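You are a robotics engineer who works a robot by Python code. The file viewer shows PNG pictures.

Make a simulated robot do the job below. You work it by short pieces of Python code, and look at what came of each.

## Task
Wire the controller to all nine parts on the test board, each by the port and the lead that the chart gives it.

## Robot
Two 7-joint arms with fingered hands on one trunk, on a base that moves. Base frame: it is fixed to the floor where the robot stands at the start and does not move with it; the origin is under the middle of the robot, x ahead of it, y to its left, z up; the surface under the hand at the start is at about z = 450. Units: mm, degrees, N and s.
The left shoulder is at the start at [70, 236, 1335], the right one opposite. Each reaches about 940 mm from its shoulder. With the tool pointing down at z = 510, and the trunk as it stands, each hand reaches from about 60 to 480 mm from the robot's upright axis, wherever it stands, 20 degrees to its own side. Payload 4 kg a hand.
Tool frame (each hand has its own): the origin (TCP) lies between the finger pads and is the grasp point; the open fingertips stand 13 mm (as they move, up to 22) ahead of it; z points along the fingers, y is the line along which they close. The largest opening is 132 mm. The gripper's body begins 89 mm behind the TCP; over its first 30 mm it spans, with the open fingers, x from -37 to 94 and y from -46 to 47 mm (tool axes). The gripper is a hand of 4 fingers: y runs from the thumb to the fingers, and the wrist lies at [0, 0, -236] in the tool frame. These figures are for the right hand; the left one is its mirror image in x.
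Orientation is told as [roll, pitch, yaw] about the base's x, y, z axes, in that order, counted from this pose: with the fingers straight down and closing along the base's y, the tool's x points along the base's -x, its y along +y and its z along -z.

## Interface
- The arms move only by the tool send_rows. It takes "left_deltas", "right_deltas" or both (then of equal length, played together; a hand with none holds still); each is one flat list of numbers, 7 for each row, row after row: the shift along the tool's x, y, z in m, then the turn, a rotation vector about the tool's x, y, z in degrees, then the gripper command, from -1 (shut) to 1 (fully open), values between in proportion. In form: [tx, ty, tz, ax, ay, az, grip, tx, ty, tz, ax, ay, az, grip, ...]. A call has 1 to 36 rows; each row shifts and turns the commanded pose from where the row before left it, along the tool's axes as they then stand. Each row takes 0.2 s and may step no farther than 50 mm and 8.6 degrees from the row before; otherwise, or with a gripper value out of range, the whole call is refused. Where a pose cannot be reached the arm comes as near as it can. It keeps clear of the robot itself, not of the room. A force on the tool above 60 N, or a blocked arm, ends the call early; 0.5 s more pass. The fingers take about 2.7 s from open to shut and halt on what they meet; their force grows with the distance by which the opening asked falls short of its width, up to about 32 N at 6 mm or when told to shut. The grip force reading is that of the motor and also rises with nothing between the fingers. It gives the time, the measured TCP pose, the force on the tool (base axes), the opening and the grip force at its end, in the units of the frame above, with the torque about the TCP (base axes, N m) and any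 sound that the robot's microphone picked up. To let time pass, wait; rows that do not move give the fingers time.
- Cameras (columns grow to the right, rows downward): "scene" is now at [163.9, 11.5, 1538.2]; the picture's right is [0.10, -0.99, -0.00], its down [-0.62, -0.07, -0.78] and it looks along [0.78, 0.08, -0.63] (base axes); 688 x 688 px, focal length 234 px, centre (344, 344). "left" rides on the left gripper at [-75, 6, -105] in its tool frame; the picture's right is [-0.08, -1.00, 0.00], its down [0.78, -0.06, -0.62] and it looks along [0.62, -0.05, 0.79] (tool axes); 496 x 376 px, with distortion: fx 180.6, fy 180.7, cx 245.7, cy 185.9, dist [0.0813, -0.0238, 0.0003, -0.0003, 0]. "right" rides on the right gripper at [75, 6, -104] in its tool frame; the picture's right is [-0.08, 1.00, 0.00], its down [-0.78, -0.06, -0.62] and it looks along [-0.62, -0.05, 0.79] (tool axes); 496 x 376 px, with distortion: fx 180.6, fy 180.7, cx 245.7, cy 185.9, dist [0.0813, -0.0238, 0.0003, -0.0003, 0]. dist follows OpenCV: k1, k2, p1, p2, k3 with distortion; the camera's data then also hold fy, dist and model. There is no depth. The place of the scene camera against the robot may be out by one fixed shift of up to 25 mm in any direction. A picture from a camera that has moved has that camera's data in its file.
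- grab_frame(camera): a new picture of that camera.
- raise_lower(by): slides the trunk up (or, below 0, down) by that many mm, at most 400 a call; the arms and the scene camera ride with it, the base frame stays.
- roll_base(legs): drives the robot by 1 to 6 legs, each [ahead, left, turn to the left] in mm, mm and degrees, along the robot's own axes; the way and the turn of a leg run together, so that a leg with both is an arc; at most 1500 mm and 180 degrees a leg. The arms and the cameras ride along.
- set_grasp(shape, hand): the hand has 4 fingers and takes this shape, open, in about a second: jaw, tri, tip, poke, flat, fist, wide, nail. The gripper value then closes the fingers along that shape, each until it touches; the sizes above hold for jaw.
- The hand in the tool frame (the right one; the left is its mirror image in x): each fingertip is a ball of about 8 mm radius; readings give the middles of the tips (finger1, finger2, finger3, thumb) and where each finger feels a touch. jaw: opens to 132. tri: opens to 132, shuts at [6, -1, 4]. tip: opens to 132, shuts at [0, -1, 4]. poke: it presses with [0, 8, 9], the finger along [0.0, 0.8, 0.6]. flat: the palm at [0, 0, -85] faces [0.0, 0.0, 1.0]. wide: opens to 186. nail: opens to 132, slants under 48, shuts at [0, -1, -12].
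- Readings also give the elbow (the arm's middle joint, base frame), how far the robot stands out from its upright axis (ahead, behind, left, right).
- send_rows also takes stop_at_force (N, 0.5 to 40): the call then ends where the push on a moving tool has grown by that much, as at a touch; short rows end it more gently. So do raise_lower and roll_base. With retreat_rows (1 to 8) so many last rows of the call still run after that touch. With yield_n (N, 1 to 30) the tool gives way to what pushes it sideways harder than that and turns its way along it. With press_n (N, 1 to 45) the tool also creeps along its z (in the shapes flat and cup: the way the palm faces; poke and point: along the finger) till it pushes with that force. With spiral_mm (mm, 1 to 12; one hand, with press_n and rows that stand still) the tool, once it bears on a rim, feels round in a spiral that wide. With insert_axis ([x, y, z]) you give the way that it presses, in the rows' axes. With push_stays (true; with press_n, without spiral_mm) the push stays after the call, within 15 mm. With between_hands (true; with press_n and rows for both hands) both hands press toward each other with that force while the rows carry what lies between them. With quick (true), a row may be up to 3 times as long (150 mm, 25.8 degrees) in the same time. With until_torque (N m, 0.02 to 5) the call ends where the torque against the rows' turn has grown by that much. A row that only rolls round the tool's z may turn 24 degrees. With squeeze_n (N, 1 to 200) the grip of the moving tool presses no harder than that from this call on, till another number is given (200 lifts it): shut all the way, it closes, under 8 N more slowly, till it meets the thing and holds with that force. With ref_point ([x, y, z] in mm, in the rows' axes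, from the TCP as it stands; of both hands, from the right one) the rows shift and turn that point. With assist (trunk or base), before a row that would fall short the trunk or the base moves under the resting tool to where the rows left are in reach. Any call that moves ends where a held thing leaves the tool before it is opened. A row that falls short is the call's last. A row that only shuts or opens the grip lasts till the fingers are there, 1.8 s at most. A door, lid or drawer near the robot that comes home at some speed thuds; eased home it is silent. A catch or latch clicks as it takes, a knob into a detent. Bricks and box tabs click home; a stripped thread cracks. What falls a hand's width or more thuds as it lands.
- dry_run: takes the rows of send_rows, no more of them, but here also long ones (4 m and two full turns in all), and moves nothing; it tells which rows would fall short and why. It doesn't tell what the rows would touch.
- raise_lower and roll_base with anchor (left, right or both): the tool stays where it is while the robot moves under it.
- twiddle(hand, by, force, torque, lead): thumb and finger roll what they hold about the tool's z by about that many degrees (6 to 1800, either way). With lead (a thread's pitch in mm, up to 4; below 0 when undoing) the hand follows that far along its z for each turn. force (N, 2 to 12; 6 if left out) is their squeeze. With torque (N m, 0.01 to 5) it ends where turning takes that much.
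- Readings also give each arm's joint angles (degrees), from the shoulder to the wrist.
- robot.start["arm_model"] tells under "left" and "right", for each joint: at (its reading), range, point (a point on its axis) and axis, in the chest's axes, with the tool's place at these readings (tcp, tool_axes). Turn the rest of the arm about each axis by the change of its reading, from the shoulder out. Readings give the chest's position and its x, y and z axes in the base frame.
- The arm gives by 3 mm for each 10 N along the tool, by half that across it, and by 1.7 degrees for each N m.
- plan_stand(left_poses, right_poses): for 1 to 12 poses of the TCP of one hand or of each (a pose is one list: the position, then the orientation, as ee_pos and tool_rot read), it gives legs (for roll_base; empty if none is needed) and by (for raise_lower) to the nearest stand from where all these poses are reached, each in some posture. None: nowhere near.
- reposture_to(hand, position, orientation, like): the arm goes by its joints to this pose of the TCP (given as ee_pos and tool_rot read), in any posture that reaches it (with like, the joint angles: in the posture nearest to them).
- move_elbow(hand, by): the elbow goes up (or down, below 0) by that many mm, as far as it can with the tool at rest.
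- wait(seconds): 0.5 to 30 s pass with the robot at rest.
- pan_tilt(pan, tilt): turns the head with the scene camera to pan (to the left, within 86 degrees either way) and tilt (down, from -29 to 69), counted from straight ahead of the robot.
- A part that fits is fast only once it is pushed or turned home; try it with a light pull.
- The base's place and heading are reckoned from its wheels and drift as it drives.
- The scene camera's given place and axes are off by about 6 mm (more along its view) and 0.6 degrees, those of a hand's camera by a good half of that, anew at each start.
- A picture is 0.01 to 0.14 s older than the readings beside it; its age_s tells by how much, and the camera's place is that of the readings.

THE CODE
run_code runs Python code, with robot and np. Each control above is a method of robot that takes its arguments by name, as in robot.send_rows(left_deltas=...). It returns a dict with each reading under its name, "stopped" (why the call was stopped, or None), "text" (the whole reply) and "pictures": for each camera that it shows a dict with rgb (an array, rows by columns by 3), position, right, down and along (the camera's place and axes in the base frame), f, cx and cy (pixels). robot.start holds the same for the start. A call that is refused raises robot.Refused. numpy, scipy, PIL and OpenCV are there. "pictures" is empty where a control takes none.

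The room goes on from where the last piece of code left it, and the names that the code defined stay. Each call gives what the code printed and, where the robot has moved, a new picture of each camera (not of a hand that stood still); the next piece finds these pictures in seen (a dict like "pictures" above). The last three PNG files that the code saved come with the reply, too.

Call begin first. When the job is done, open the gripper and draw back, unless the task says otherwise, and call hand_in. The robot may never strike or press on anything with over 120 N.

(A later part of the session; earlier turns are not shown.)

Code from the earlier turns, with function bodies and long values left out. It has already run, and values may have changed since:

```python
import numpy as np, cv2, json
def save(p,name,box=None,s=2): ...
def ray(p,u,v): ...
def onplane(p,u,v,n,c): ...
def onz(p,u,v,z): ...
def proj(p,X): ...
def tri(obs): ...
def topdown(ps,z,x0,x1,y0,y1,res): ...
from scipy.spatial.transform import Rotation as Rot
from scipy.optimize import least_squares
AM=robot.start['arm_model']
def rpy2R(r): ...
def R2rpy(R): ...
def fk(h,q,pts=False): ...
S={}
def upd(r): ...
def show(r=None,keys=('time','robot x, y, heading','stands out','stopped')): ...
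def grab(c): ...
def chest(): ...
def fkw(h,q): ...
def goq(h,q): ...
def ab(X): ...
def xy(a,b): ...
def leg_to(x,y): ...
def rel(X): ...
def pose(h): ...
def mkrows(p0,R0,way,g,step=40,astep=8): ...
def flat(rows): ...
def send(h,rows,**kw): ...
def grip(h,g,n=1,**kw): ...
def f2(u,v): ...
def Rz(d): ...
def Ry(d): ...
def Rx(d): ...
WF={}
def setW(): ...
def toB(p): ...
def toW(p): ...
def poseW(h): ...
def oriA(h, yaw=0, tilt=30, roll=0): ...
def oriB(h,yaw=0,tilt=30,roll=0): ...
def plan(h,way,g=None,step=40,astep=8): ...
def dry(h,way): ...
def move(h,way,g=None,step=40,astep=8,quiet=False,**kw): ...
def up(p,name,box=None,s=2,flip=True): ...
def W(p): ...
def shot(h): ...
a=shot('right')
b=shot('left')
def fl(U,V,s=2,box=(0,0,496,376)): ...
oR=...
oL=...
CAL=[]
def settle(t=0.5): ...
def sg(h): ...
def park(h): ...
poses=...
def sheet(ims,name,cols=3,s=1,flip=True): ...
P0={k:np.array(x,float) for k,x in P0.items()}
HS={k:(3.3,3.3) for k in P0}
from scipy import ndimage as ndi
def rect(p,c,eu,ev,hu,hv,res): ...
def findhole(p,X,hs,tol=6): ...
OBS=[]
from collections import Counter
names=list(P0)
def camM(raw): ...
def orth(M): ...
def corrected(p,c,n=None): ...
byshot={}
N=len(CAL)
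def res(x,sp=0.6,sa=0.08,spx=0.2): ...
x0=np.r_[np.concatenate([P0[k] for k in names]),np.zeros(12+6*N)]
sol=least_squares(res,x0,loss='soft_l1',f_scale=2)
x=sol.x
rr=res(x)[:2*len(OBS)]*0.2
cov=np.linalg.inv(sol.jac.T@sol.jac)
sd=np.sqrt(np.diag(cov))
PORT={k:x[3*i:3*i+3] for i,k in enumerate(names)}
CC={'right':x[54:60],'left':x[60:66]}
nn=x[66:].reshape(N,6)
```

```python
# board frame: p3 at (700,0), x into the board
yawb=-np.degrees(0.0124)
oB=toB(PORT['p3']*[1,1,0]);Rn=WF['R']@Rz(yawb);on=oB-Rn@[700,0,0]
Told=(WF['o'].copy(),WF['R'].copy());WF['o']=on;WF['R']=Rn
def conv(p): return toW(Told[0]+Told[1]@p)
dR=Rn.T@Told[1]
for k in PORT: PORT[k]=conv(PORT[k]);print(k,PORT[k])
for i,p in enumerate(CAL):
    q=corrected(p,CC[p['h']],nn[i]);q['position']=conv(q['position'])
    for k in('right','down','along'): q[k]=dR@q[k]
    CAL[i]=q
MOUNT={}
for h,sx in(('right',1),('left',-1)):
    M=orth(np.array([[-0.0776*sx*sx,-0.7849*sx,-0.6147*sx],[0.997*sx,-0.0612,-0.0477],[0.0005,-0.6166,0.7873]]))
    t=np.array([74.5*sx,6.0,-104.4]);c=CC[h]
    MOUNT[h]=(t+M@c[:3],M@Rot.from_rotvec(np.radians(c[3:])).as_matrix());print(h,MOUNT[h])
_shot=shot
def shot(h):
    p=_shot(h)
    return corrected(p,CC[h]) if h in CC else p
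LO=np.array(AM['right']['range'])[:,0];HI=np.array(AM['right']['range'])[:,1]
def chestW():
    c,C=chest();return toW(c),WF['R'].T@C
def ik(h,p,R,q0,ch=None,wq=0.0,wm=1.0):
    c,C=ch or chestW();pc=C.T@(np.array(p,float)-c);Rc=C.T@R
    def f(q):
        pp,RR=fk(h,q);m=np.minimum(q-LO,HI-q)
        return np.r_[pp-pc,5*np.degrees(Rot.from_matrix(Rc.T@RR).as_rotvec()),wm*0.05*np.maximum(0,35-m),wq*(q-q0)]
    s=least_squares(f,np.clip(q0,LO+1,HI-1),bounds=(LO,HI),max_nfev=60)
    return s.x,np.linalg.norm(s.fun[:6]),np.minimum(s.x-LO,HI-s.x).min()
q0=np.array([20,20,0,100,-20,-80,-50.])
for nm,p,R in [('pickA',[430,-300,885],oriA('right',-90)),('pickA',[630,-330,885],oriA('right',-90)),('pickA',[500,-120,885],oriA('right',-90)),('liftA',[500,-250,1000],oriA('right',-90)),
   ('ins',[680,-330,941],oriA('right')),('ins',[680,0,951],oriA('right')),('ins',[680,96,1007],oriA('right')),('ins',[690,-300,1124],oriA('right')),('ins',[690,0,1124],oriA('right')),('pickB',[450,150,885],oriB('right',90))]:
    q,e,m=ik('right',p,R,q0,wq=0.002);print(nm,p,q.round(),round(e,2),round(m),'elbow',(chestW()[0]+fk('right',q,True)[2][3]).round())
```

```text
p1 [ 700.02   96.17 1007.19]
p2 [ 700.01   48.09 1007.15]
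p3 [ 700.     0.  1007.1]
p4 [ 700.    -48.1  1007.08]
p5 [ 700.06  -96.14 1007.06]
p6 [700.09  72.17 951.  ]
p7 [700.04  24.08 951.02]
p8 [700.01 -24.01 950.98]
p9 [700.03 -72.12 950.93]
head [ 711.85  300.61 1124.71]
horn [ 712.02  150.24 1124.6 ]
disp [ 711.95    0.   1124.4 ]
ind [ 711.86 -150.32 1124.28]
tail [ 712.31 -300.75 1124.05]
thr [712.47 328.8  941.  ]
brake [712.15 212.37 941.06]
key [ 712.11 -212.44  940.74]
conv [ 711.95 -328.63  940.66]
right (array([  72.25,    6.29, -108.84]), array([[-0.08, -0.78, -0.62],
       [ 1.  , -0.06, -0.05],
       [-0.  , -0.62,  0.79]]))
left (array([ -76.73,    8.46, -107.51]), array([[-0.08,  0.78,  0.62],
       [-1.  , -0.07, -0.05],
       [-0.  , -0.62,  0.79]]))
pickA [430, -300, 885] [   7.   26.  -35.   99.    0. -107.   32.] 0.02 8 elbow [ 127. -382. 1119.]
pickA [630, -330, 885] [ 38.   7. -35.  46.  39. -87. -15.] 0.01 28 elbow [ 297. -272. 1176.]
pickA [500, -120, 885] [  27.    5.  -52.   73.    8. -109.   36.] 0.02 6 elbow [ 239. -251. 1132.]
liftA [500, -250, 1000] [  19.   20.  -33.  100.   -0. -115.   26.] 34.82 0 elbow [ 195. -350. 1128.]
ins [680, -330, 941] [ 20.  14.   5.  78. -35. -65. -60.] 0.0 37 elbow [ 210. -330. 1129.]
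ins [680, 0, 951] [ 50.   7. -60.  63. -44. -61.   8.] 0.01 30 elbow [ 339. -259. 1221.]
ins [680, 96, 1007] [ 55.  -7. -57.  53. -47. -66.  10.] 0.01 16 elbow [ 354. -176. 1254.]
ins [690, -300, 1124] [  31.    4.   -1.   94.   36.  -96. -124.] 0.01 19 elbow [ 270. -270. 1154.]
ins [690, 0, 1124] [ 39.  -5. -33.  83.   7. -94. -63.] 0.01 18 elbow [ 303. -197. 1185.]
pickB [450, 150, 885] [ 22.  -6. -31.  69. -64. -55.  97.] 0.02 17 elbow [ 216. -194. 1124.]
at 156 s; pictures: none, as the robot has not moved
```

```python
_K={}
for h in AM:
    ax=np.array(AM[h]['axis']);ax/=np.linalg.norm(ax,axis=1)[:,None]
    Ks=[np.array([[0,-z,y],[z,0,-x],[-y,x,0]]) for x,y,z in ax]
    _K[h]=(ax,Ks,[K@K for K in Ks],np.array(AM[h]['point']),np.array(AM[h]['at']),np.array(AM[h]['tcp']),orth(np.array(AM[h]['tool_axes']).T))
I3=np.eye(3)
def fk(h,q,pts=False):
    ax,Ks,K2,pt,at,tcp,TA=_K[h];R=I3;t=np.zeros(3);P=[];A=[];d=np.radians(np.array(q)-at)
    for i in range(7):
        P.append(R@pt[i]+t);A.append(R@ax[i])
        R=R@(I3+np.sin(d[i])*Ks[i]+(1-np.cos(d[i]))*K2[i]);t=P[-1]-R@pt[i]
    p=R@tcp+t;Rt=R@TA
    return (p,Rt,np.array(P),np.array(A)) if pts else (p,Rt)
LO2=LO.copy();LO2[1]=-10
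def ik(h,p,R,q0,ch=None,wq=0.0,wm=1.0):
    c,C=ch or chestW();pc=C.T@(np.array(p,float)-c);Rc=C.T@R;q0=np.array(q0,float)
    def f(q):
        pp,RR=fk(h,q);m=np.minimum(q-LO,HI-q)
        return np.r_[pp-pc,5*np.degrees(cv2.Rodrigues(RR@Rc.T)[0].ravel()),wm*0.05*np.maximum(0,35-m),wq*(q-q0)]
    def J(q):
        pp,RR,P,A=fk(h,q,True);m=np.minimum(q-LO,HI-q);s=np.where(q-LO<HI-q,-1,1)*(m<35)
        return np.vstack([np.radians(np.cross(A,pp-P)).T,5*A.T,np.diag(wm*0.05*s),wq*np.eye(7)])
    s=least_squares(f,np.clip(q0,LO2+1,HI-1),jac=J,bounds=(LO2,HI),max_nfev=80)
    return s.x,np.linalg.norm(s.fun[:6]),np.minimum(s.x-LO,HI-s.x).min()
seeds=[[20,20,0,100,-20,-80,-50],[30,10,-30,60,40,-80,0],[20,0,20,70,70,-60,-70],[20,50,-30,90,-50,-60,50],[0,80,0,90,-70,-60,60],[20,10,20,90,-60,-60,100]]
def best(h,p,R,ch=None):
    out=[ik(h,p,R,s,ch,wq=0.001) for s in seeds];out=[o for o in out if o[1]<0.5]
    return max(out,key=lambda o:o[2]) if out else (np.zeros(7),99,-1)
ch0=(np.array([0,0,1455.]),I3)
for nm,R in [('A-90 t30',oriA('right',-90,30)),('A-90 t22',oriA('right',-90,22)),('A-60 t30',oriA('right',-60,30)),('B+90 t30',oriB('right',90,30))]:
    print(nm)
    for x in (430,520,610,700):
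        print(x,[ (y,round(best('right',[x,y,885],R,ch0)[2])) for y in (-400,-300,-200,-100,0,100,200)])
```

```text
A-90 t30
430 [(-400, 19), (-300, 12), (-200, 7), (-100, 4), (0, 5), (100, -1), (200, -1)]
520 [(-400, 23), (-300, 16), (-200, 12), (-100, 12), (0, -1), (100, -1), (200, -1)]
610 [(-400, 36), (-300, 32), (-200, 25), (-100, -1), (0, -1), (100, -1), (200, -1)]
700 [(-400, -1), (-300, -1), (-200, -1), (-100, -1), (0, -1), (100, -1), (200, -1)]
A-90 t22
430 [(-400, 21), (-300, 15), (-200, 11), (-100, 8), (0, 8), (100, -1), (200, -1)]
520 [(-400, 24), (-300, 18), (-200, 15), (-100, 14), (0, -1), (100, -1), (200, -1)]
610 [(-400, 36), (-300, 32), (-200, 28), (-100, 17), (0, -1), (100, -1), (200, -1)]
700 [(-400, -1), (-300, -1), (-200, -1), (-100, -1), (0, -1), (100, -1), (200, -1)]
A-60 t30
430 [(-400, 36), (-300, 25), (-200, 18), (-100, 12), (0, 11), (100, -1), (200, -1)]
520 [(-400, 36), (-300, 30), (-200, 22), (-100, 19), (0, 19), (100, -1), (200, -1)]
610 [(-400, 44), (-300, 39), (-200, 35), (-100, 25), (0, -1), (100, -1), (200, -1)]
700 [(-400, 38), (-300, 36), (-200, 24), (-100, -1), (0, -1), (100, -1), (200, -1)]
B+90 t30
430 [(-400, 35), (-300, 35), (-200, 35), (-100, 35), (0, 35), (100, 35), (200, 24)]
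520 [(-400, 35), (-300, 35), (-200, 35), (-100, 35), (0, 35), (100, 32), (200, 14)]
610 [(-400, -1), (-300, 30), (-200, 35), (-100, 35), (0, 31), (100, 14), (200, -1)]
700 [(-400, -1), (-300, -1), (-200, -1), (-100, -1), (0, -1), (100, -1), (200, -1)]
at 156 s; pictures: none, as the robot has not moved
```

```python
def repost(h,p,R,like):
    r=upd(robot.reposture_to(hand=h,position=[float(x) for x in toB(p)],orientation=[float(x) for x in R2rpy(WF['R']@R)],like=[float(x) for x in like]))
    pp,RR=poseW(h);print(h,'repost',r['stopped'],pp.round(1),np.round(r[h+'_joint angles']));return r
def ok(h,way):
    t=dry(h,way)
    if not t.startswith('every row is in reach'): print('DRY',h,t[:600]);return False
    return True
def mv(h,way,**kw):
    if isinstance(way,tuple): way=[way]
    if not ok(h,way): raise RuntimeError('not in reach')
    return move(h,way,**kw)
r=upd(robot.raise_lower(by=25));print(r['trunk travel left (down, up)'],r['chest position'])
mv('left',([500,280,1080],oriA('left',0,30)))
mv('right',([500,-280,1080],oriA('right',0,30)))
sc=shot('scene')
im=topdown([sc],880,300,760,-420,420,0.8).copy()
for g in range(300,761,50):
    q=int((760-g)/.8);cv2.line(im,(0,q),(12,q),(255,255,0),1);cv2.putText(im,f'{g}',(14,q+4),0,.4,(255,255,0))
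for g in range(-400,401,50):
    q=int((420-g)/.8);cv2.line(im,(q,0),(q,10),(255,255,0),1);cv2.putText(im,f'{g}',(q-12,22),0,.4,(255,255,0))
save(im,'a.png',s=1)
```

```text
[-939.0, 1.0] [1246.2, 559.5, 1458.6]
left at [ 497.1  278.7 1081.1] err [-2.9 -1.3  1.1] 0.3 F [ 0.2 -0.4  0.3] w 131.9 q [  -4.   -1.    4.  128.   20.  -95. -115.]  
right at [ 496.5 -281.5 1080.6] err [-3.5 -1.5  0.6] 0.1 F [ 0.1 -0.3  0.6] w 131.3 q [  -4.    8.   -5.  129.   36.  -96. -117.]
at 160 s; pictures: scene, right, left, a.png
```

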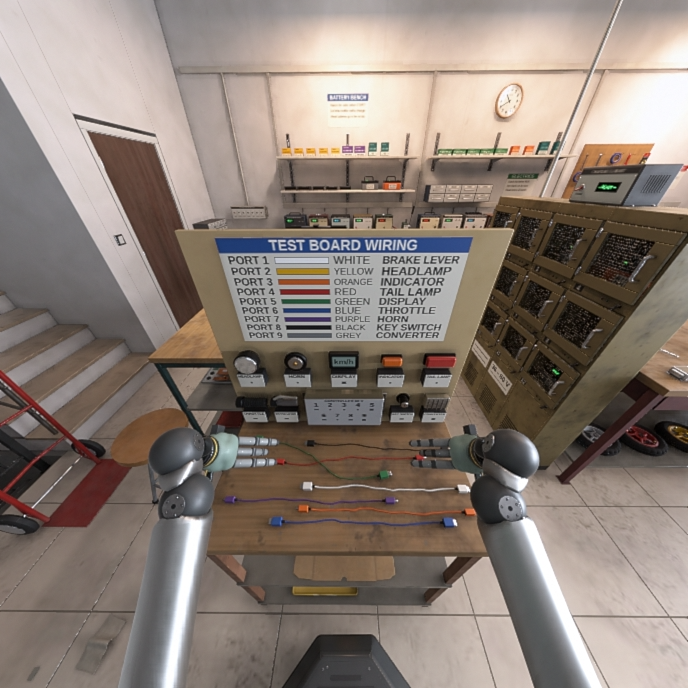

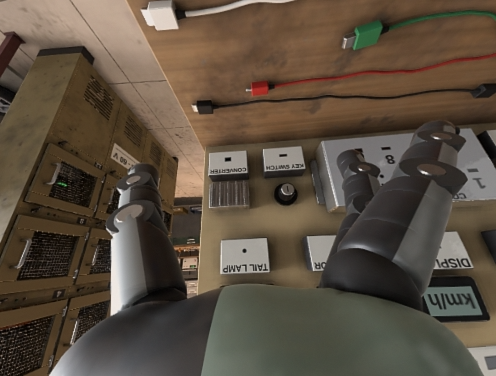

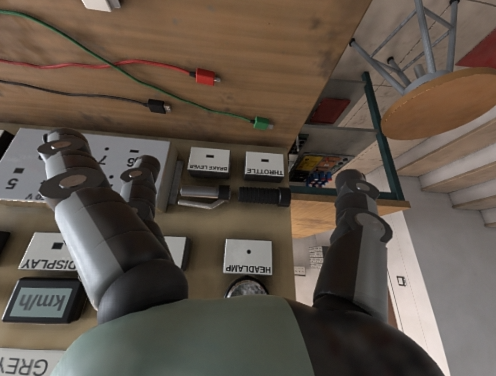

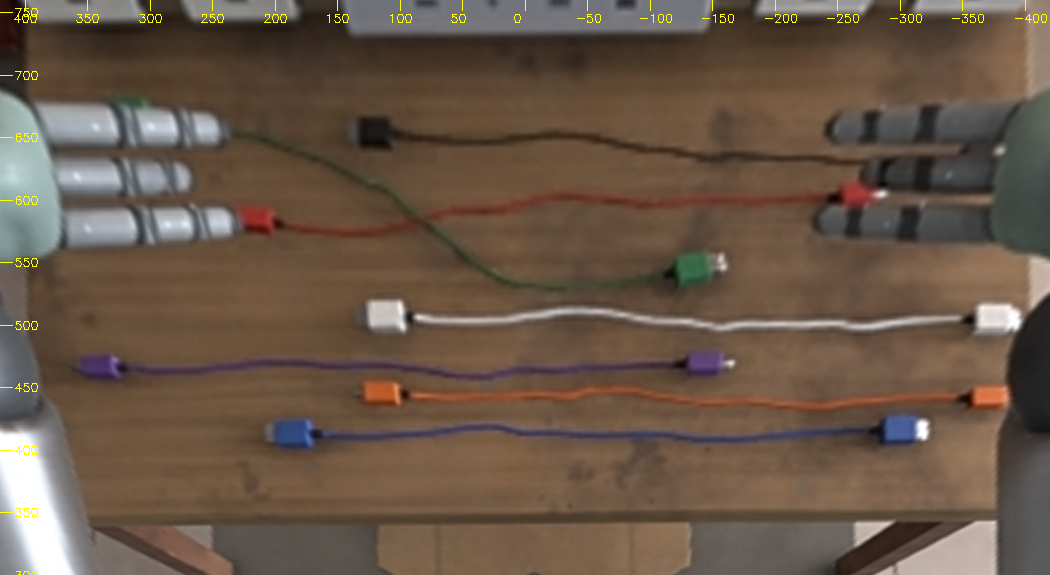

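```python
BR=[];BL=[]
for h,y,L in(('right',-300,BR),('left',185,BL)):
    s=sg(h)
    for p,yaw,t in [([440,y,960],0,15),([430,y+s*10,945],s*45,22)]:
        mv(h,(p,oriA(h,yaw,t)));settle();L.append(shot(h))
sheet(BR+BL,'a.png',cols=2,s=1.5)
```

```text
right at [ 442.8 -299.5  956.1] err [ 2.8  0.5 -3.9] 0.2 F [-0.8 -0.1  0.3] w 131.3 q [ -10.    1.    1.  117.   36.  -93. -126.]  
right at [ 429.9 -309.7  947.6] err [-0.1  0.3  2.6] 0.1 F [ 0.7 -1.3  0.5] w 131.3 q [ -2.  33. -38. 115.  61. -93. -61.]  
left at [442.7 183.5 959.8] err [ 2.7 -1.5 -0.2] 0.3 F [ 1.   0.9 -0.7] w 131.9 q [ -9.   8. -16. 118.  19. -93. -91.]  
left at [427.  197.4 944.2] err [-3.   2.4 -0.8] 0.2 F [ 1.2  0.1 -1. ] w 131.9 q [  9.  32. -53. 114.  34. -98. -25.]
at 169 s; pictures: scene, right, left, a.png
```

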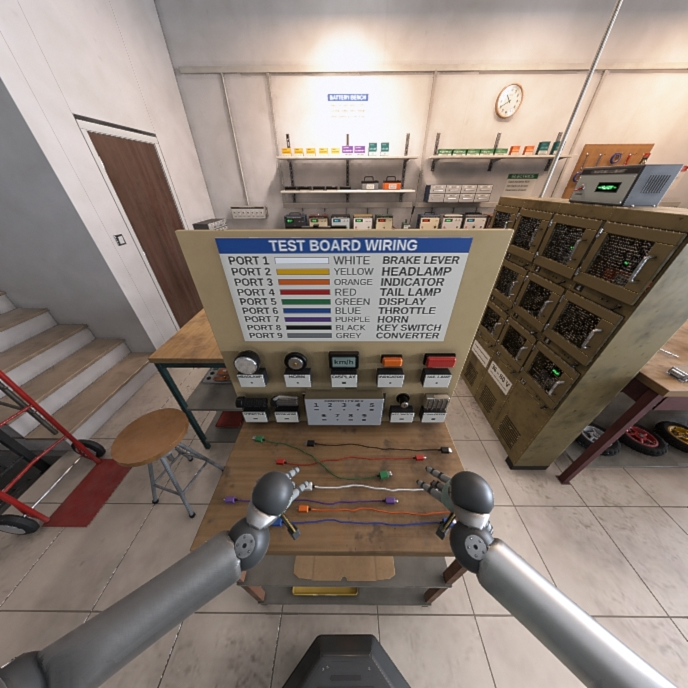

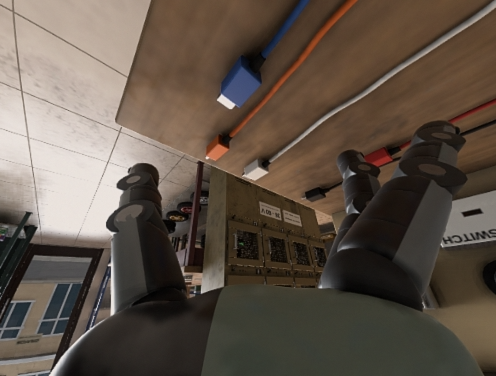

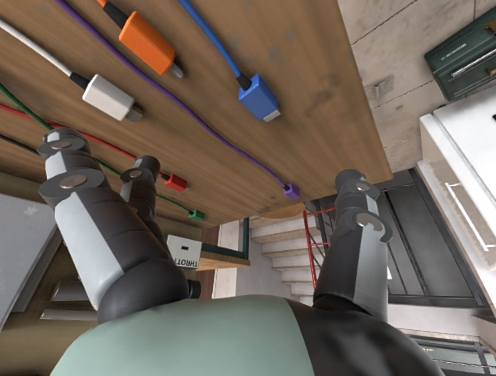

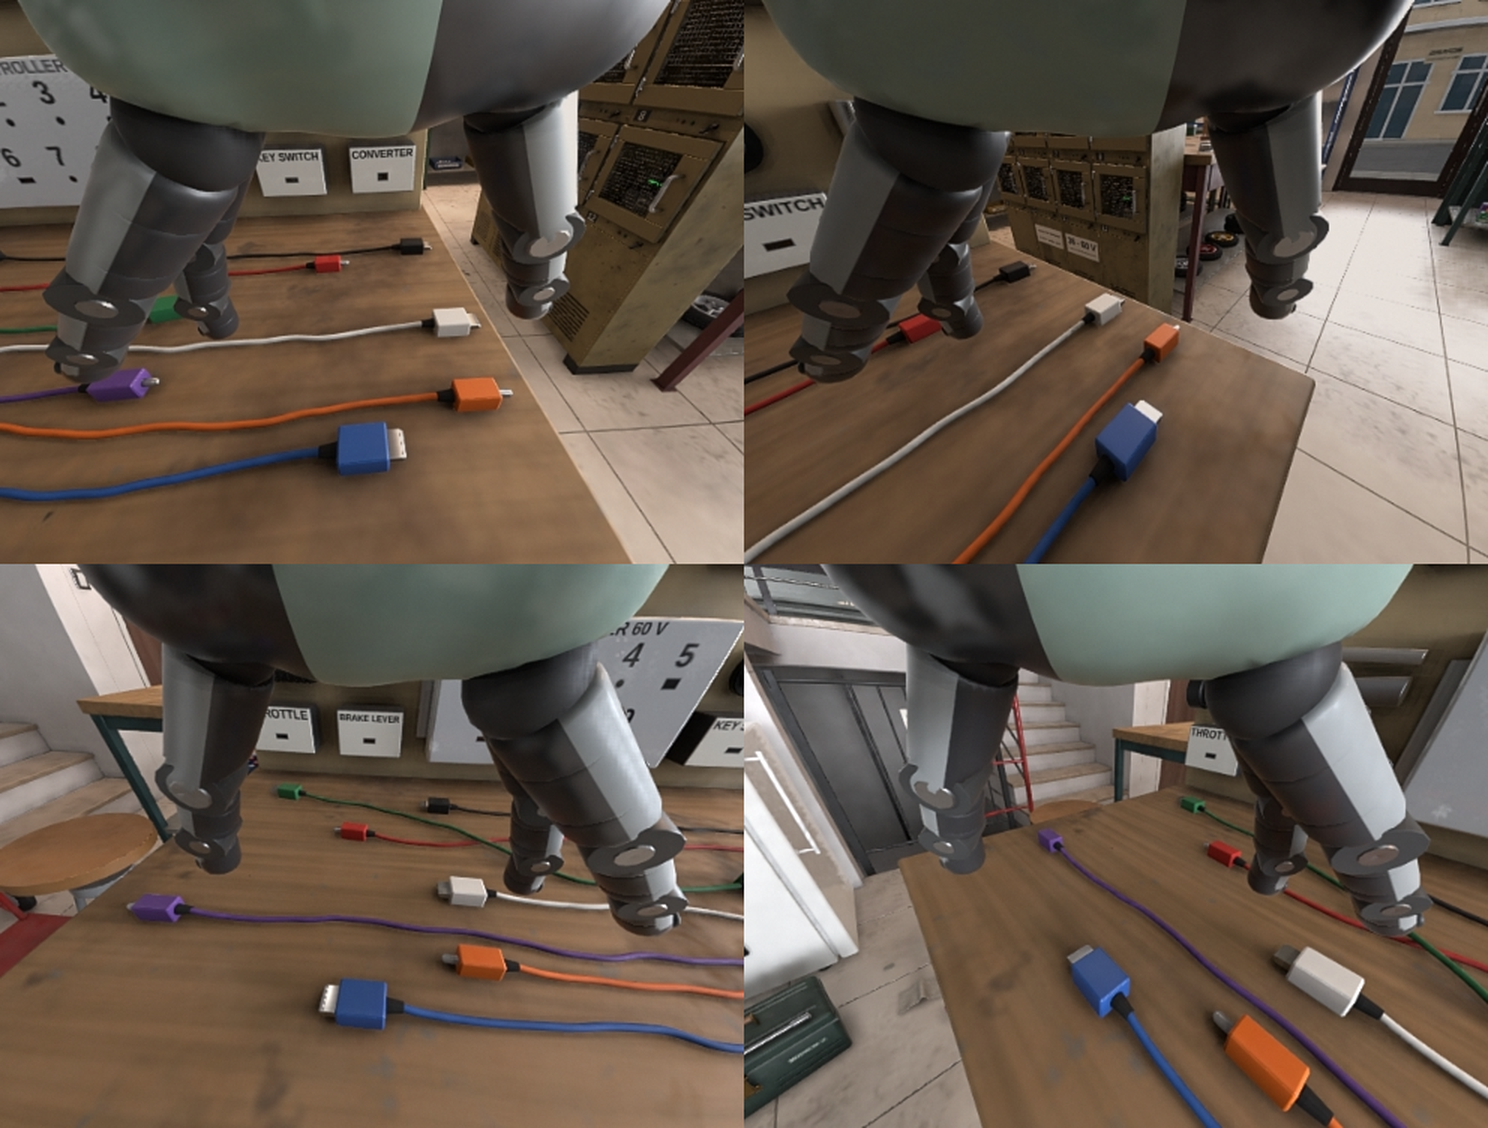

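```python
def score(rgb,col):
    f=rgb.astype(np.float32);R,Gc,B=f[...,0],f[...,1],f[...,2];s=R+Gc+B+25
    if col=='blue': return (B-R)/s-0.05
    if col=='red': return (R-Gc)/s-0.26
    if col=='orange': return (R-B)/s-0.36
    if col=='green': return (Gc-R)/s-0.04
    if col=='purple': return (B-Gc)/s-0.06
    if col=='yellow': return (Gc-B)/s-0.21
    if col=='white': return np.minimum(0.09-np.abs(R-B)/s,(B-70)/400)
    if col=='grey': return np.minimum(0.07-np.abs(R-B)/s,(B-35)/400)
    if col=='black': return (46-R)/200
def corners(c,R,d):
    s=np.array([[i,j,k] for i in(-1,1) for j in(-1,1) for k in(-1,1)])*np.array(d)/2
    return np.array(c)+s@R.T
def contour(p,col,c,rad=30,U=4):
    uv=proj(p,c)[0];r=int(rad*180/np.linalg.norm(c-p['position'])*1.3)+4
    x0,y0=max(0,int(uv[0])-r),max(0,int(uv[1])-r);sub=p['rgb'][y0:int(uv[1])+r,x0:int(uv[0])+r]
    if sub.shape[0]<5 or sub.shape[1]<5: return None
    m=(score(cv2.resize(sub,None,fx=U,fy=U,interpolation=cv2.INTER_CUBIC),col)>0).astype(np.uint8)
    k=max(3,int(6.5*180/np.linalg.norm(c-p['position'])*U))|1
    mo=cv2.morphologyEx(m,cv2.MORPH_OPEN,cv2.getStructuringElement(cv2.MORPH_ELLIPSE,(k,k)))
    lab,n=ndi.label(mo)
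    if n==0: return None
    cs=np.array(ndi.center_of_mass(mo,lab,range(1,n+1)))[:,::-1];i=np.argmin(np.linalg.norm(cs/U+[x0,y0]-uv,axis=1))+1
    mm=(m&cv2.dilate((lab==i).astype(np.uint8),np.ones((k//2|1,k//2|1),np.uint8)))
    cc=max(cv2.findContours(mm,cv2.RETR_EXTERNAL,cv2.CHAIN_APPROX_NONE)[0],key=len)[:,0,:].astype(float)
    cc=(cc[::2]+.5)/U-.5+[x0,y0]
    return cc[(cc[:,0]>1)&(cc[:,0]<494)&(cc[:,1]>1)&(cc[:,1]<374)]
from scipy.spatial import ConvexHull
def hulld(p,C,pts):
    uv=proj(p,C);E=ConvexHull(uv).equations
    return (pts@E[:,:2].T+E[:,2]).max(1)+0.12
def drawbox(im,p,c,R,d,x0,y0,s,colr=(255,255,0)):
    uv=(proj(p,corners(c,R,d))-[x0,y0]+.5)*s-.5
    for i in range(8):
        for b in(1,2,4):
            if not i&b: cv2.line(im,tuple((uv[i]*16).astype(int)),tuple((uv[i|b]*16).astype(int)),colr,1,cv2.LINE_AA,4)
def crop(p,c,r=40,s=5,boxes=(),pts=None,marks=(),gam=1.0):
    uv=proj(p,c)[0];x0,y0=int(uv[0])-r,int(uv[1])-r
    pad=np.pad(p['rgb'],((300,300),(300,300),(0,0)));sub=pad[y0+300:y0+300+2*r,x0+300:x0+300+2*r]
    if sub.shape[:2]!=(2*r,2*r): return np.zeros((2*r*s,2*r*s,3),np.uint8)
    im=cv2.resize(sub,None,fx=s,fy=s,interpolation=cv2.INTER_CUBIC)
    if gam!=1: im=(255*(im/255.)**gam).astype(np.uint8)
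    for bx in boxes: drawbox(im,p,*bx[:3],x0,y0,s,*bx[3:])
    if pts is not None:
        for q in (pts-[x0,y0]+.5)*s-.5: cv2.circle(im,(int(q[0]),int(q[1])),0,(255,0,255),-1)
    for m in marks:
        q=(proj(p,m)[0]-[x0,y0]+.5)*s-.5;cv2.drawMarker(im,(int(round(q[0])),int(round(q[1]))),(0,255,255),cv2.MARKER_CROSS,9,1)
    return im
def fitfree(views,col,c0,yaw0,d0):
    c0=np.array(c0,float);cs=[contour(p,col,c0) for p in views]
    vs=[(p,c) for p,c in zip(views,cs) if c is not None and len(c)>20]
    X,_=tri([(p,*c.mean(0)) for p,c in vs])
    def f(x): return np.concatenate([hulld(p,corners(x[:3],Rz(x[3]),x[4:7]),c) for p,c in vs])
    s=least_squares(f,np.r_[X,yaw0,d0],loss='cauchy',f_scale=0.4);x=s.x
    print(col,x,'rms',np.median(np.abs(s.fun)).round(2),'bottom',(x[2]-x[6]/2).round(1))
    return x,[crop(p,x[:3],boxes=[(x[:3],Rz(x[3]),x[4:7])],pts=c,r=32,s=5) for p,c in vs]
ims=[]
x,i=fitfree(BR,'blue',[417,-300,878],-90,[26,22,14]);ims+=i
x,i=fitfree(BL,'blue',[413,185,878],90,[26,22,14]);ims+=i
x,i=fitfree(BL,'orange',[445,115,878],90,[26,16,14]);ims+=i
x,i=fitfree([CAL[k] for k in(0,11,12,13)],'green',[545,-135,878],-90,[26,22,14]);ims+=i
x,i=fitfree([CAL[k] for k in(1,7,11,12)],'red',[605,-265,878],-90,[26,16,14]);ims+=i
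sheet(ims,'a.png',cols=5)
```

```text
blue [ 411.69 -289.53  885.45  -89.82   26.67   19.94    9.61] rms 0.36 bottom 880.6
blue [409.85 184.81 887.63  90.46  26.45  19.32  10.07] rms 0.4 bottom 882.6
orange [437.34 116.83 889.62  89.44  24.28  17.52   7.07] rms 0.33 bottom 886.1
green [ 538.05 -128.21  886.75  -79.36   26.55   20.47    7.87] rms 0.22 bottom 882.8
red [ 595.92 -258.25  884.56  -87.98   24.38   13.23   11.33] rms 0.33 bottom 878.9
at 169 s; pictures: a.png
```

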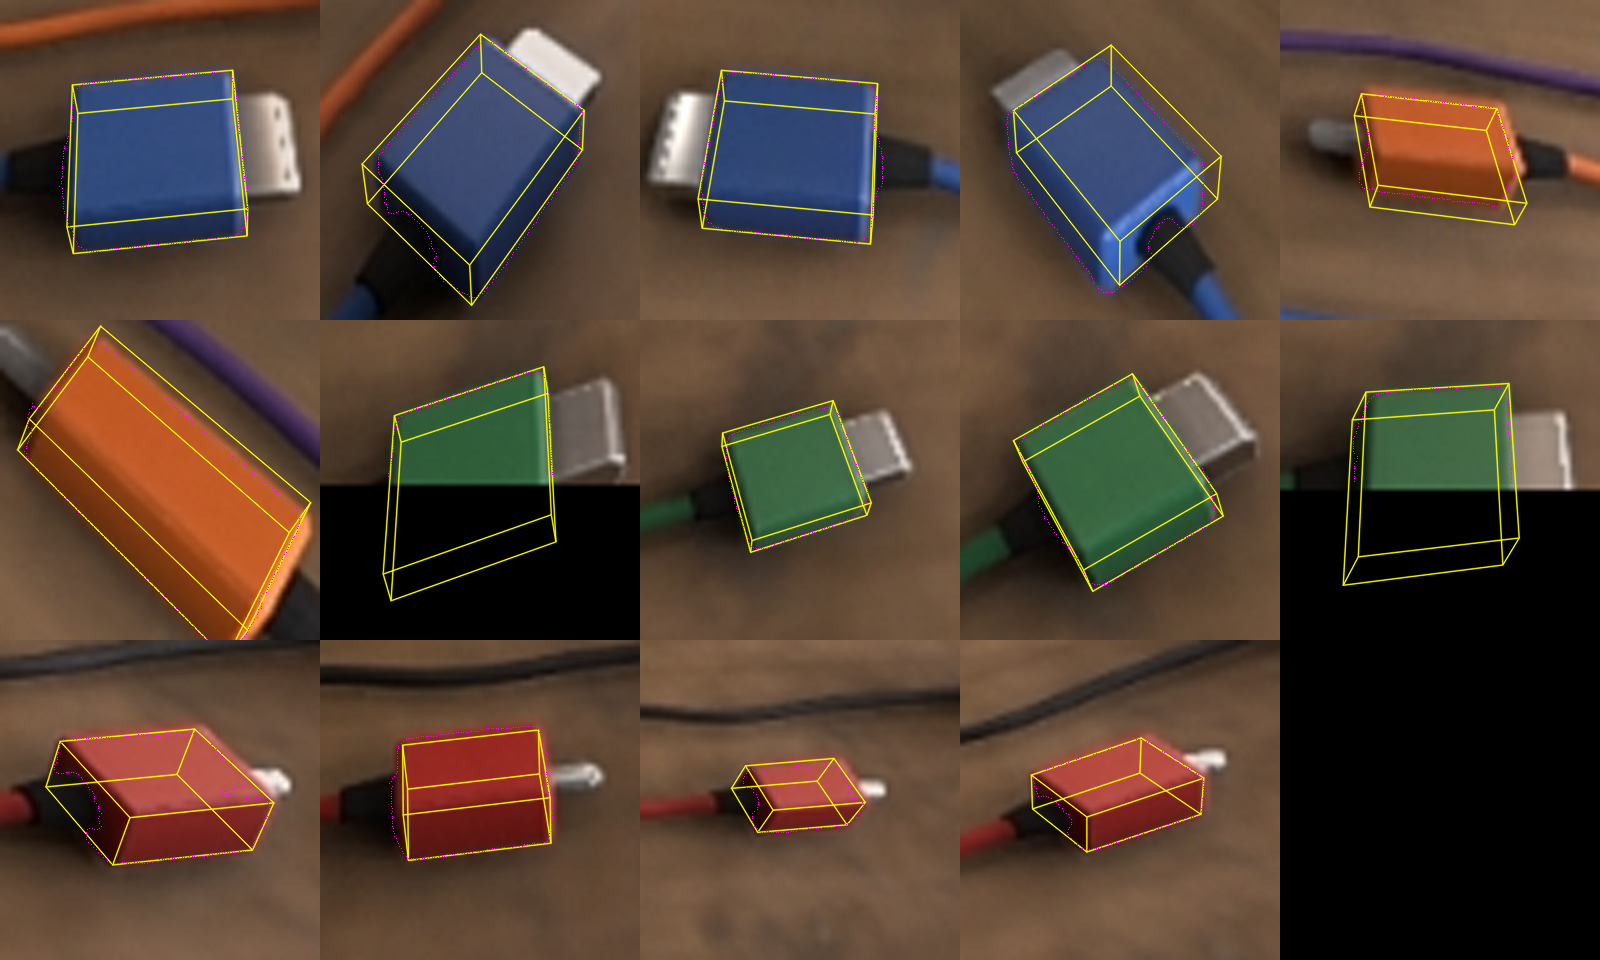

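```python
def hullr(p,c,R,d,pts,r=1.8):
    k=p['f']/((np.array(c)-p['position'])@p['along'])
    uv=proj(p,corners(c,R,np.array(d)-2*r));H=ConvexHull(uv);V=uv[H.vertices];E=H.equations
    ins=(pts@E[:,:2].T+E[:,2]).max(1)
    A=V;B=np.roll(V,-1,0);AB=B-A;t=np.clip(((pts[:,None]-A)*AB).sum(2)/(AB*AB).sum(1),0,1)
    dd=np.linalg.norm(pts[:,None]-A-t[...,None]*AB,axis=2).min(1)
    return np.where(ins>0,dd,ins)-r*k*1.03+0.12
def locate(p,tol=7,sp=3.0,sa=0.25,skip=(),verbose=False):
    q=p
    for it in range(2):
        ob=[(k,findhole(q,PORT[k],HS[k],tol if it==0 else 3)) for k in PORT if k not in skip and k not in DONE];ob=[(k,f[1]) for k,f in ob if f]
        if not ob: q=dict(q);q['n']=0;q['dn']=np.zeros(6);return q
        X=np.array([PORT[k] for k,_ in ob]);U=np.array([u for _,u in ob])
        def ap(n):
            z=dict(p);z['position']=p['position']+n[:3];M=Rot.from_rotvec(np.radians(n[3:])).as_matrix()@camM(p);z['right'],z['down'],z['along']=M.T;return z
        s=least_squares(lambda n:np.r_[((proj(ap(n),X)-U)/0.12).ravel(),n[:3]/[sp,sp,0.8],n[3:]/[0.08,0.08,sa]],np.zeros(6),loss='soft_l1',f_scale=2)
        q=ap(s.x)
    q['n']=len(ob);q['dn']=s.x
    if verbose: print('locate',p['h'],[k for k,_ in ob],s.x.round(2),'res',np.abs(proj(q,X)-U).max().round(2))
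    return q
DONE=set()
BR=[locate(p,sp=0.8,sa=0.08,verbose=True) for p in BR];BL=[locate(p,sp=0.8,sa=0.08,verbose=True) for p in BL]
def fitfree(views,col,c0,yaw0,d0,ZT=None):
    c0=np.array(c0,float);cs=[contour(p,col,c0) for p in views]
    vs=[(p,c) for p,c in zip(views,cs) if c is not None and len(c)>20]
    def f(x): return np.concatenate([hullr(p,x[:3],Rz(x[3]),x[4:7],c) for p,c in vs]+([[30*(x[2]-x[6]/2-ZT)]] if ZT else []))
    s=least_squares(f,np.r_[c0,yaw0,d0],loss='cauchy',f_scale=0.4);x=s.x
    print(col,x,'rms',np.median(np.abs(s.fun)).round(2),'bottom',(x[2]-x[6]/2).round(1))
    return x,[crop(p,x[:3],boxes=[(x[:3],Rz(x[3]),x[4:7])],pts=c,r=32,s=5) for p,c in vs]
ims=[]
x,i=fitfree(BR,'blue',[411,-290,886],-90,[26,20,12]);ims+=i
x,i=fitfree(BL,'blue',[410,185,886],90,[26,20,12]);ims+=i
x,i=fitfree(BL,'orange',[437,117,886],90,[26,14,12]);ims+=i
x,i=fitfree([CAL[k] for k in(11,12,9,10)],'green',[538,-128,886],-80,[26,20,12]);ims+=i
x,i=fitfree([CAL[k] for k in(1,7,11,12)],'red',[596,-258,886],-90,[26,14,12]);ims+=i
sheet(ims,'a.png',cols=5)
```

```text
locate right ['p3', 'p6', 'p7', 'key', 'conv'] [-0.24  0.21 -0.25  0.06  0.02  0.01] res 0.06
locate left ['p5', 'thr', 'brake'] [ 0.43  0.4  -0.41  0.01  0.02  0.05] res 0.02
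locate left ['thr'] [ 0.35 -0.39  0.58  0.02 -0.04 -0.04] res 0.02
blue [ 410.95 -289.18  885.75  -89.57   26.68   19.93   13.07] rms 0.24 bottom 879.2
blue [409.71 185.33 885.93  90.16  26.55  21.04  14.53] rms 0.3 bottom 878.7
orange [438.36 116.44 888.1   89.16  26.39  20.13   3.6 ] rms 0.24 bottom 886.3
green [ 537.11 -128.05  888.04  -79.15   26.29   19.5    15.34] rms 0.25 bottom 880.4
red [ 595.44 -257.74  885.29  -88.11   25.78   15.33   11.89] rms 0.29 bottom 879.3
at 169 s; pictures: a.png
```

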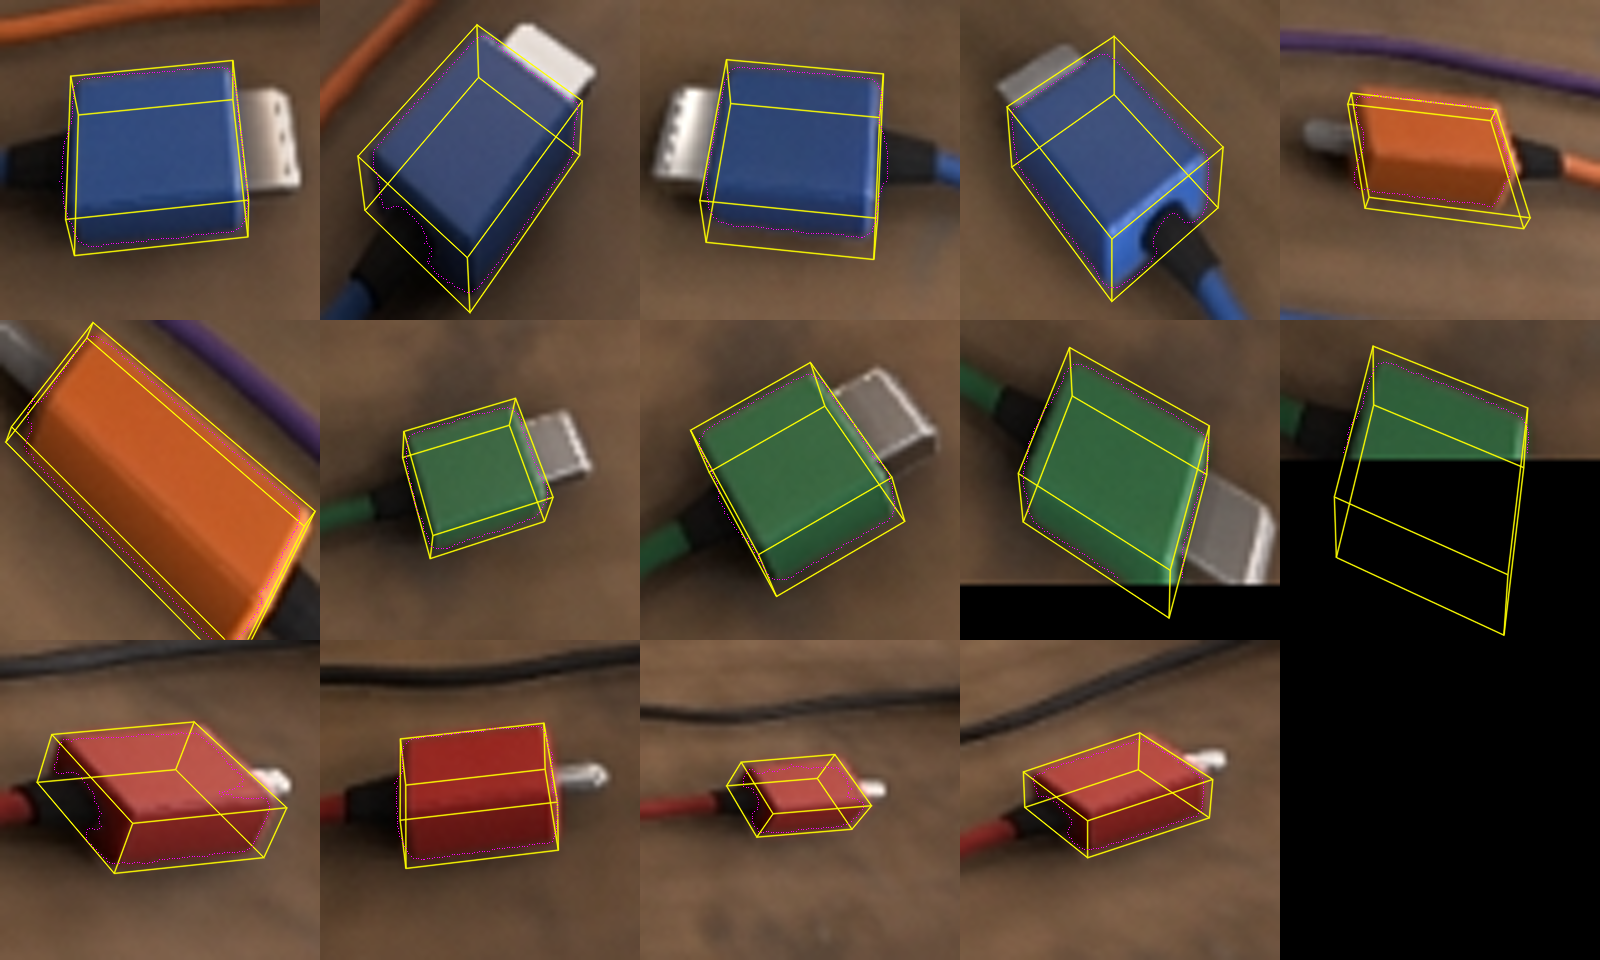

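```python
PIN=np.array([0,-1.2,4.3]);ZT=879.5
DIM={'flat':[26,20,13],'sq':[26,19.5,15],'round':[26,15,12.5]}
TYPE=dict(blue='flat',white='flat',black='flat',green='sq',grey='sq',red='round',orange='round',purple='round',yellow='round')
def gw(w): return float(np.clip(-0.65+(w-21)/74,-1,1))
def baseW():
    x,y,H=S['robot x, y, heading'];return toW([x,y,0])[:2],(H-np.degrees(np.arctan2(WF['R'][1,0],WF['R'][0,0]))+180)%360-180
def drive(x,y,hd=None,**kw):
    l=leg_to(*toB([x,y,0])[:2]);legs=[l]
    if hd is not None and abs(hd-baseW()[1])>1.5: legs.append([0,0,float(hd-baseW()[1])])
    r=upd(robot.roll_base(legs=legs,**kw));print('base',baseW(),r['stopped'] or '');return r
def reloc(hs=('left','right'),tol=9,verbose=True):
    ps=[shot(h) for h in hs];ob=[]
    for p in ps:
        q=locate(p,tol=tol,sp=6,sa=0.6)
        for k in PORT:
            if k in DONE: continue
            f=findhole(q,PORT[k],HS[k],3)
            if f: ob.append((p,k,f[1]))
    if len(ob)<2: print('reloc failed',len(ob));return ps
    c=np.array([700,0,0.])
    def f(n):
        o=[]
        for p,k,u in ob:
            z=dict(p);j=3+3*hs.index(p['h']);z['position']=p['position']+n[j:j+3]
            o.append((proj(z,Rz(n[2])@(PORT[k]-c)+c+[n[0],n[1],0])[0]-u)/0.12)
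        return np.r_[np.concatenate(o),n[:2]/10,n[2]/1.0,n[3:]/0.5]
    s=least_squares(f,np.zeros(3+3*len(hs)),loss='soft_l1',f_scale=2);n=s.x
    o=toB(c+[n[0],n[1],0]);WF['R']=WF['R']@Rz(n[2]);WF['o']=o-WF['R']@c
    if verbose: print('reloc',len(ob),n.round(2),'maxres',(np.abs(s.fun[:2*len(ob)]).max()*.12).round(2))
    return ps
def at(P,R): return (np.array(P,float)-R@PIN,R)
def pinW(h):
    p,R=poseW(h);return p+R@PIN
def delta(h,dp=(0,0,0),dR=None,about=None,g=None,step=40,astep=8,n=None,**kw):
    p,R=poseW(h);dR=I3 if dR is None else dR
    c=pinW(h) if about is None else np.array(about)
    p1=c+dR@(p-c)+np.array(dp,float)
    return move(h,(p1,dR@R),g=g,step=step,astep=astep,quiet=True,**kw)
def plugfit(views,col,c0,yaw0,show=True):
    d=DIM[TYPE[col]];z=ZT+d[2]/2;c0=np.array([c0[0],c0[1],z]);cs=[contour(p,col,c0) for p in views]
    vs=[(p,c) for p,c in zip(views,cs) if c is not None and len(c)>20]
    c0=np.mean([onz(p,*c.mean(0),z) for p,c in vs],0)
    def f(x): return np.concatenate([hullr(p,[x[0],x[1],z],Rz(x[2]),d,c) for p,c in vs])
    s=min([least_squares(f,[c0[0],c0[1],yaw0+e],loss='cauchy',f_scale=0.4) for e in(-12,0,12)],key=lambda s:s.cost);x=s.x;c=np.array([x[0],x[1],z])
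    if show: print(col,'plug',c.round(1),'yaw',x[2].round(1),'res',np.median(np.abs(s.fun)).round(2))
    return c,x[2],[crop(p,c,boxes=[(c,Rz(x[2]),d)],pts=cc,r=40,s=4) for p,cc in vs]
mv('right',([480,-240,1000],oriA('right',0,25)));mv('left',([480,200,1000],oriA('left',0,25)))
print(baseW());drive(-120,-50,0)
mv('right',([440,-270,980],oriA('right',0,25)));mv('left',([440,180,980],oriA('left',0,25)))
settle();reloc()
for h,P,yaw in(('right',[411,-284,925],-89.6),('left',[410,180,925],90.2)):
    R=oriA(h,yaw,31)
    print(h,[np.round(z) for z in best(h,*at(P,R))],dry(h,[at(P,R),at(np.array(P)-[0,0,38],R)])[:400])
```

```text
right at [ 479.7 -239.2  999.3] err [-0.3  0.8 -0.7] 0.2 F [ 0.4 -0.6  0.3] w 131.3 q [  -9.    6.  -12.  122.   36.  -87. -112.]  
left at [480.7 201.6 999.9] err [ 0.7  1.6 -0.1] 0.6 F [-0.2  0.8  0.6] w 131.9 q [ -9.   6. -11. 121.  13. -87. -91.]  
(array([ -3.29, -12.73]), np.float64(0.7104676659622271))
base (array([-119.79,  -51.07]), np.float64(0.8104676659622214)) 
right at [ 442.3 -271.7  981.6] err [ 2.3 -1.7  1.6] 0.1 F [ 0.9 -0.1 -1.2] w 131.3 q [   2.   -1.   -7.  106.   31.  -83. -115.]  
left at [441.9 179.9 980.8] err [ 1.9 -0.1  0.8] 0.3 F [-0.8  0.3  0.5] w 131.9 q [  2.  -0.  -4. 106.   9. -83. -96.]  
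reloc 8 [ 0.11 -0.78  0.05  0.26 -0.04  0.48 -0.26  0.04 -0.84] maxres 0.21
right [array([  23.,   16.,  -40.,   81.,    0., -107.,   30.]), np.float64(0.0), np.float64(8.0)] every row is in reach
right fingertips at the last pose, as now bent (base frame): [[710.0, 377.0, 887.0], [710.0, 418.0, 884.0], [682.0, 407.0, 910.0], [818.0, 523.0, 885.0]]
left [array([  25.,   13.,  -42.,   79.,    0., -107.,   32.]), np.float64(0.0), np.float64(8.0)] every row is in reach
left fingertips at the last pose, as now bent (base frame): [[993.0, 86.0, 889.0], [1033.0, 86.0, 886.0], [1021.0, 58.0, 913.0], [1140.0, 191.0, 886.0]]
at 178 s; pictures: scene, right, left
```

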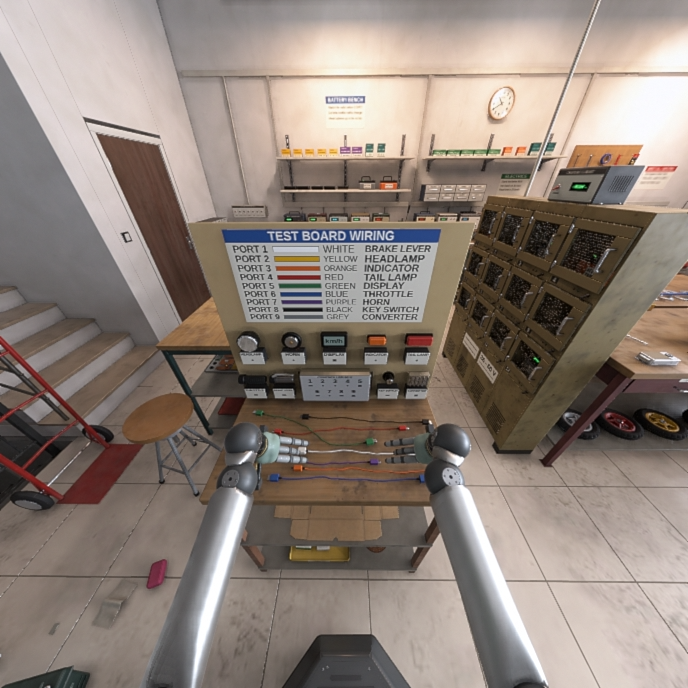

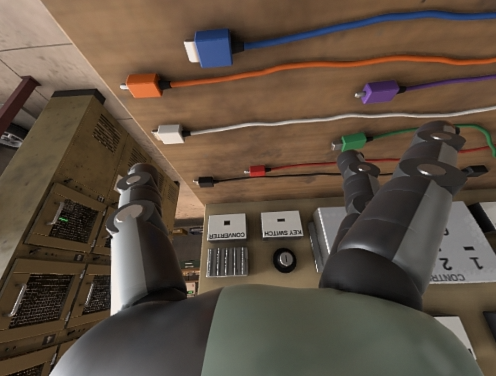

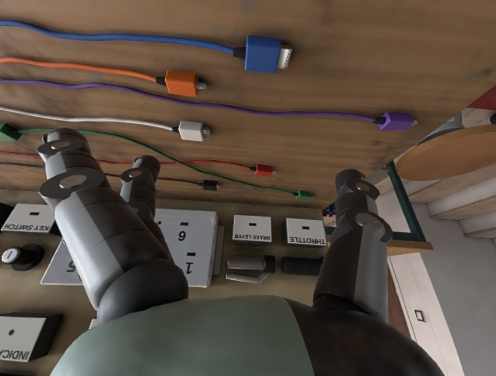

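```python
ims=[];TG={}
for h,c0,y0 in(('right',[411,-289],-90),('left',[410,185],90)):
    p=locate(shot(h),sp=0.8,sa=0.08)
    c,yaw,i=plugfit([p],'blue',c0,y0);ims+=i
    R=oriA(h,yaw,31);P=c-Rz(yaw)@[5,0,0];P[2]=ZT+8
    mv(h,at(P+[0,0,25],R),g=gw(30));settle()
    p=shot(h);c2,yaw2,i=plugfit([p],'blue',c,yaw);ims+=i;TG[h]=(c,yaw,c2,yaw2)
    print('pin',pinW(h),'tips',S[h+'_fingertips'])
sheet(ims,'a.png',cols=4)
```

```text
blue plug [ 410.9 -289.4  886. ] yaw -89.7 res 0.25
right at [ 410.2 -279.9  913. ] err [-1.8  2.2 -3.2] 0.3 F [-0.2  0.5 -0.8] w 32.6 q [  34.   16.  -67.   69.   66. -111.  -16.]  
blue plug [ 410.5 -293.7  886. ] yaw -93.6 res 1.62
pin [ 408.36 -281.89  910.11] tips [[23.3, 102.7, -12.7], [-0.3, 24.3, 5.0], [-23.5, 100.3, -10.8], [0.5, -24.7, 3.4]]
blue plug [410.6 186.  886. ] yaw 89.9 res 0.3
left at [408.5 180.5 916.1] err [-3.3  1.7 -0.1] 0.1 F [0.2 0.4 0.2] w 32.2 q [  33.   15.  -66.   71.   58. -110.   -9.]  
blue plug [407.3 185.5 886. ] yaw 92.2 res 0.39
pin [408.23 181.38 911.42] tips [[-22.3, 101.1, -11.6], [-0.4, 22.2, 4.9], [23.4, 101.4, -11.0], [0.2, -25.8, 3.2]]
at 185 s; pictures: scene, right, left, a.png
```

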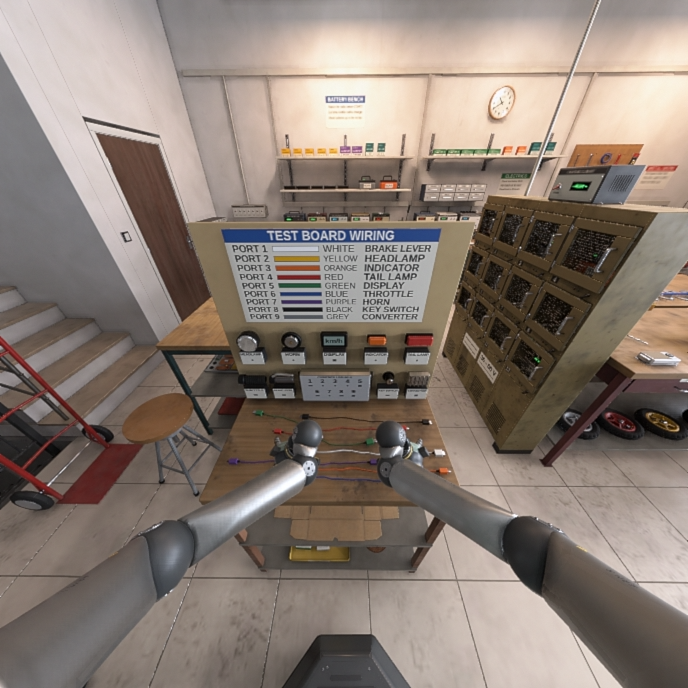

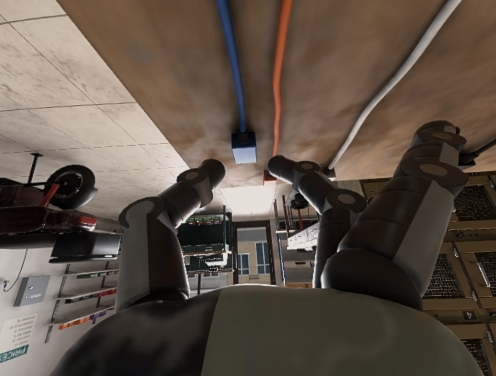

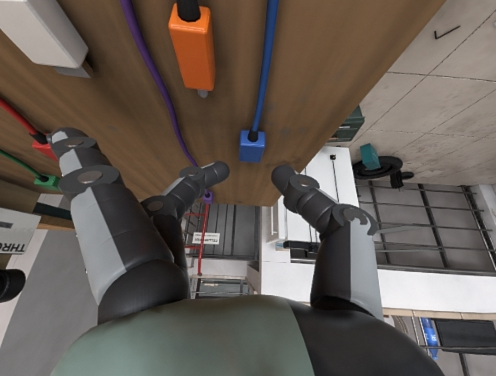

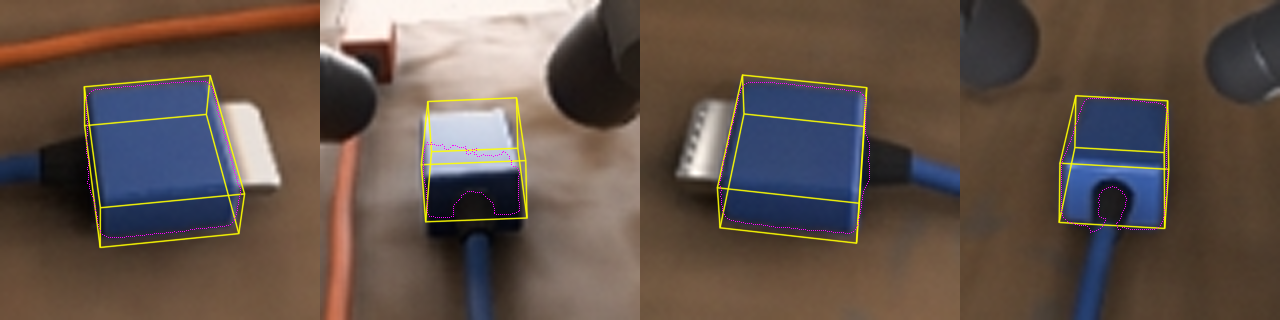

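```python
def toolcam(p):
    t,M=MOUNT[p['h']];R=camM(p)@M.T;return p['position']-R@t,R
def tipsW(p):
    o,R=toolcam(p);return np.array(S[p['h']+'_fingertips'])@R.T+o
def crop2(p,c,r=60,s=4,boxes=(),marks=(),gam=1.0,pts=None,balls=True):
    im=crop(p,c,r,s,boxes,pts,marks,gam)
    uv=proj(p,c)[0];x0,y0=int(uv[0])-r,int(uv[1])-r
    if balls:
      for T in tipsW(p)[[1,3]]:
        q=(proj(p,T)[0]-[x0,y0]+.5)*s-.5;cv2.circle(im,(int(q[0]),int(q[1])),int(8*180/np.linalg.norm(T-p['position'])*s),(0,255,0),1,cv2.LINE_AA)
    return im
ims=[]
for h in('right','left'):
    p=shot(h);o,R=toolcam(p);pin=o+R@PIN;c,yaw=TG[h][:2];print(h,'pin by cam',pin,'by reading',pinW(h),'plug',c)
    ims.append(crop2(p,(pin+c)/2,r=55,s=6,boxes=[(c,Rz(yaw),DIM['flat'])],marks=[pin,[pin[0],pin[1],ZT+13]]))
sheet(ims,'a.png',cols=2)
```

```text
right pin by cam [ 410.27 -281.35  907.85] by reading [ 408.35 -281.89  910.01] plug [ 410.89 -289.37  886.  ]
left pin by cam [407.69 182.57 911.86] by reading [408.23 181.38 911.42] plug [410.62 186.   886.  ]
at 185 s; pictures: a.png
```

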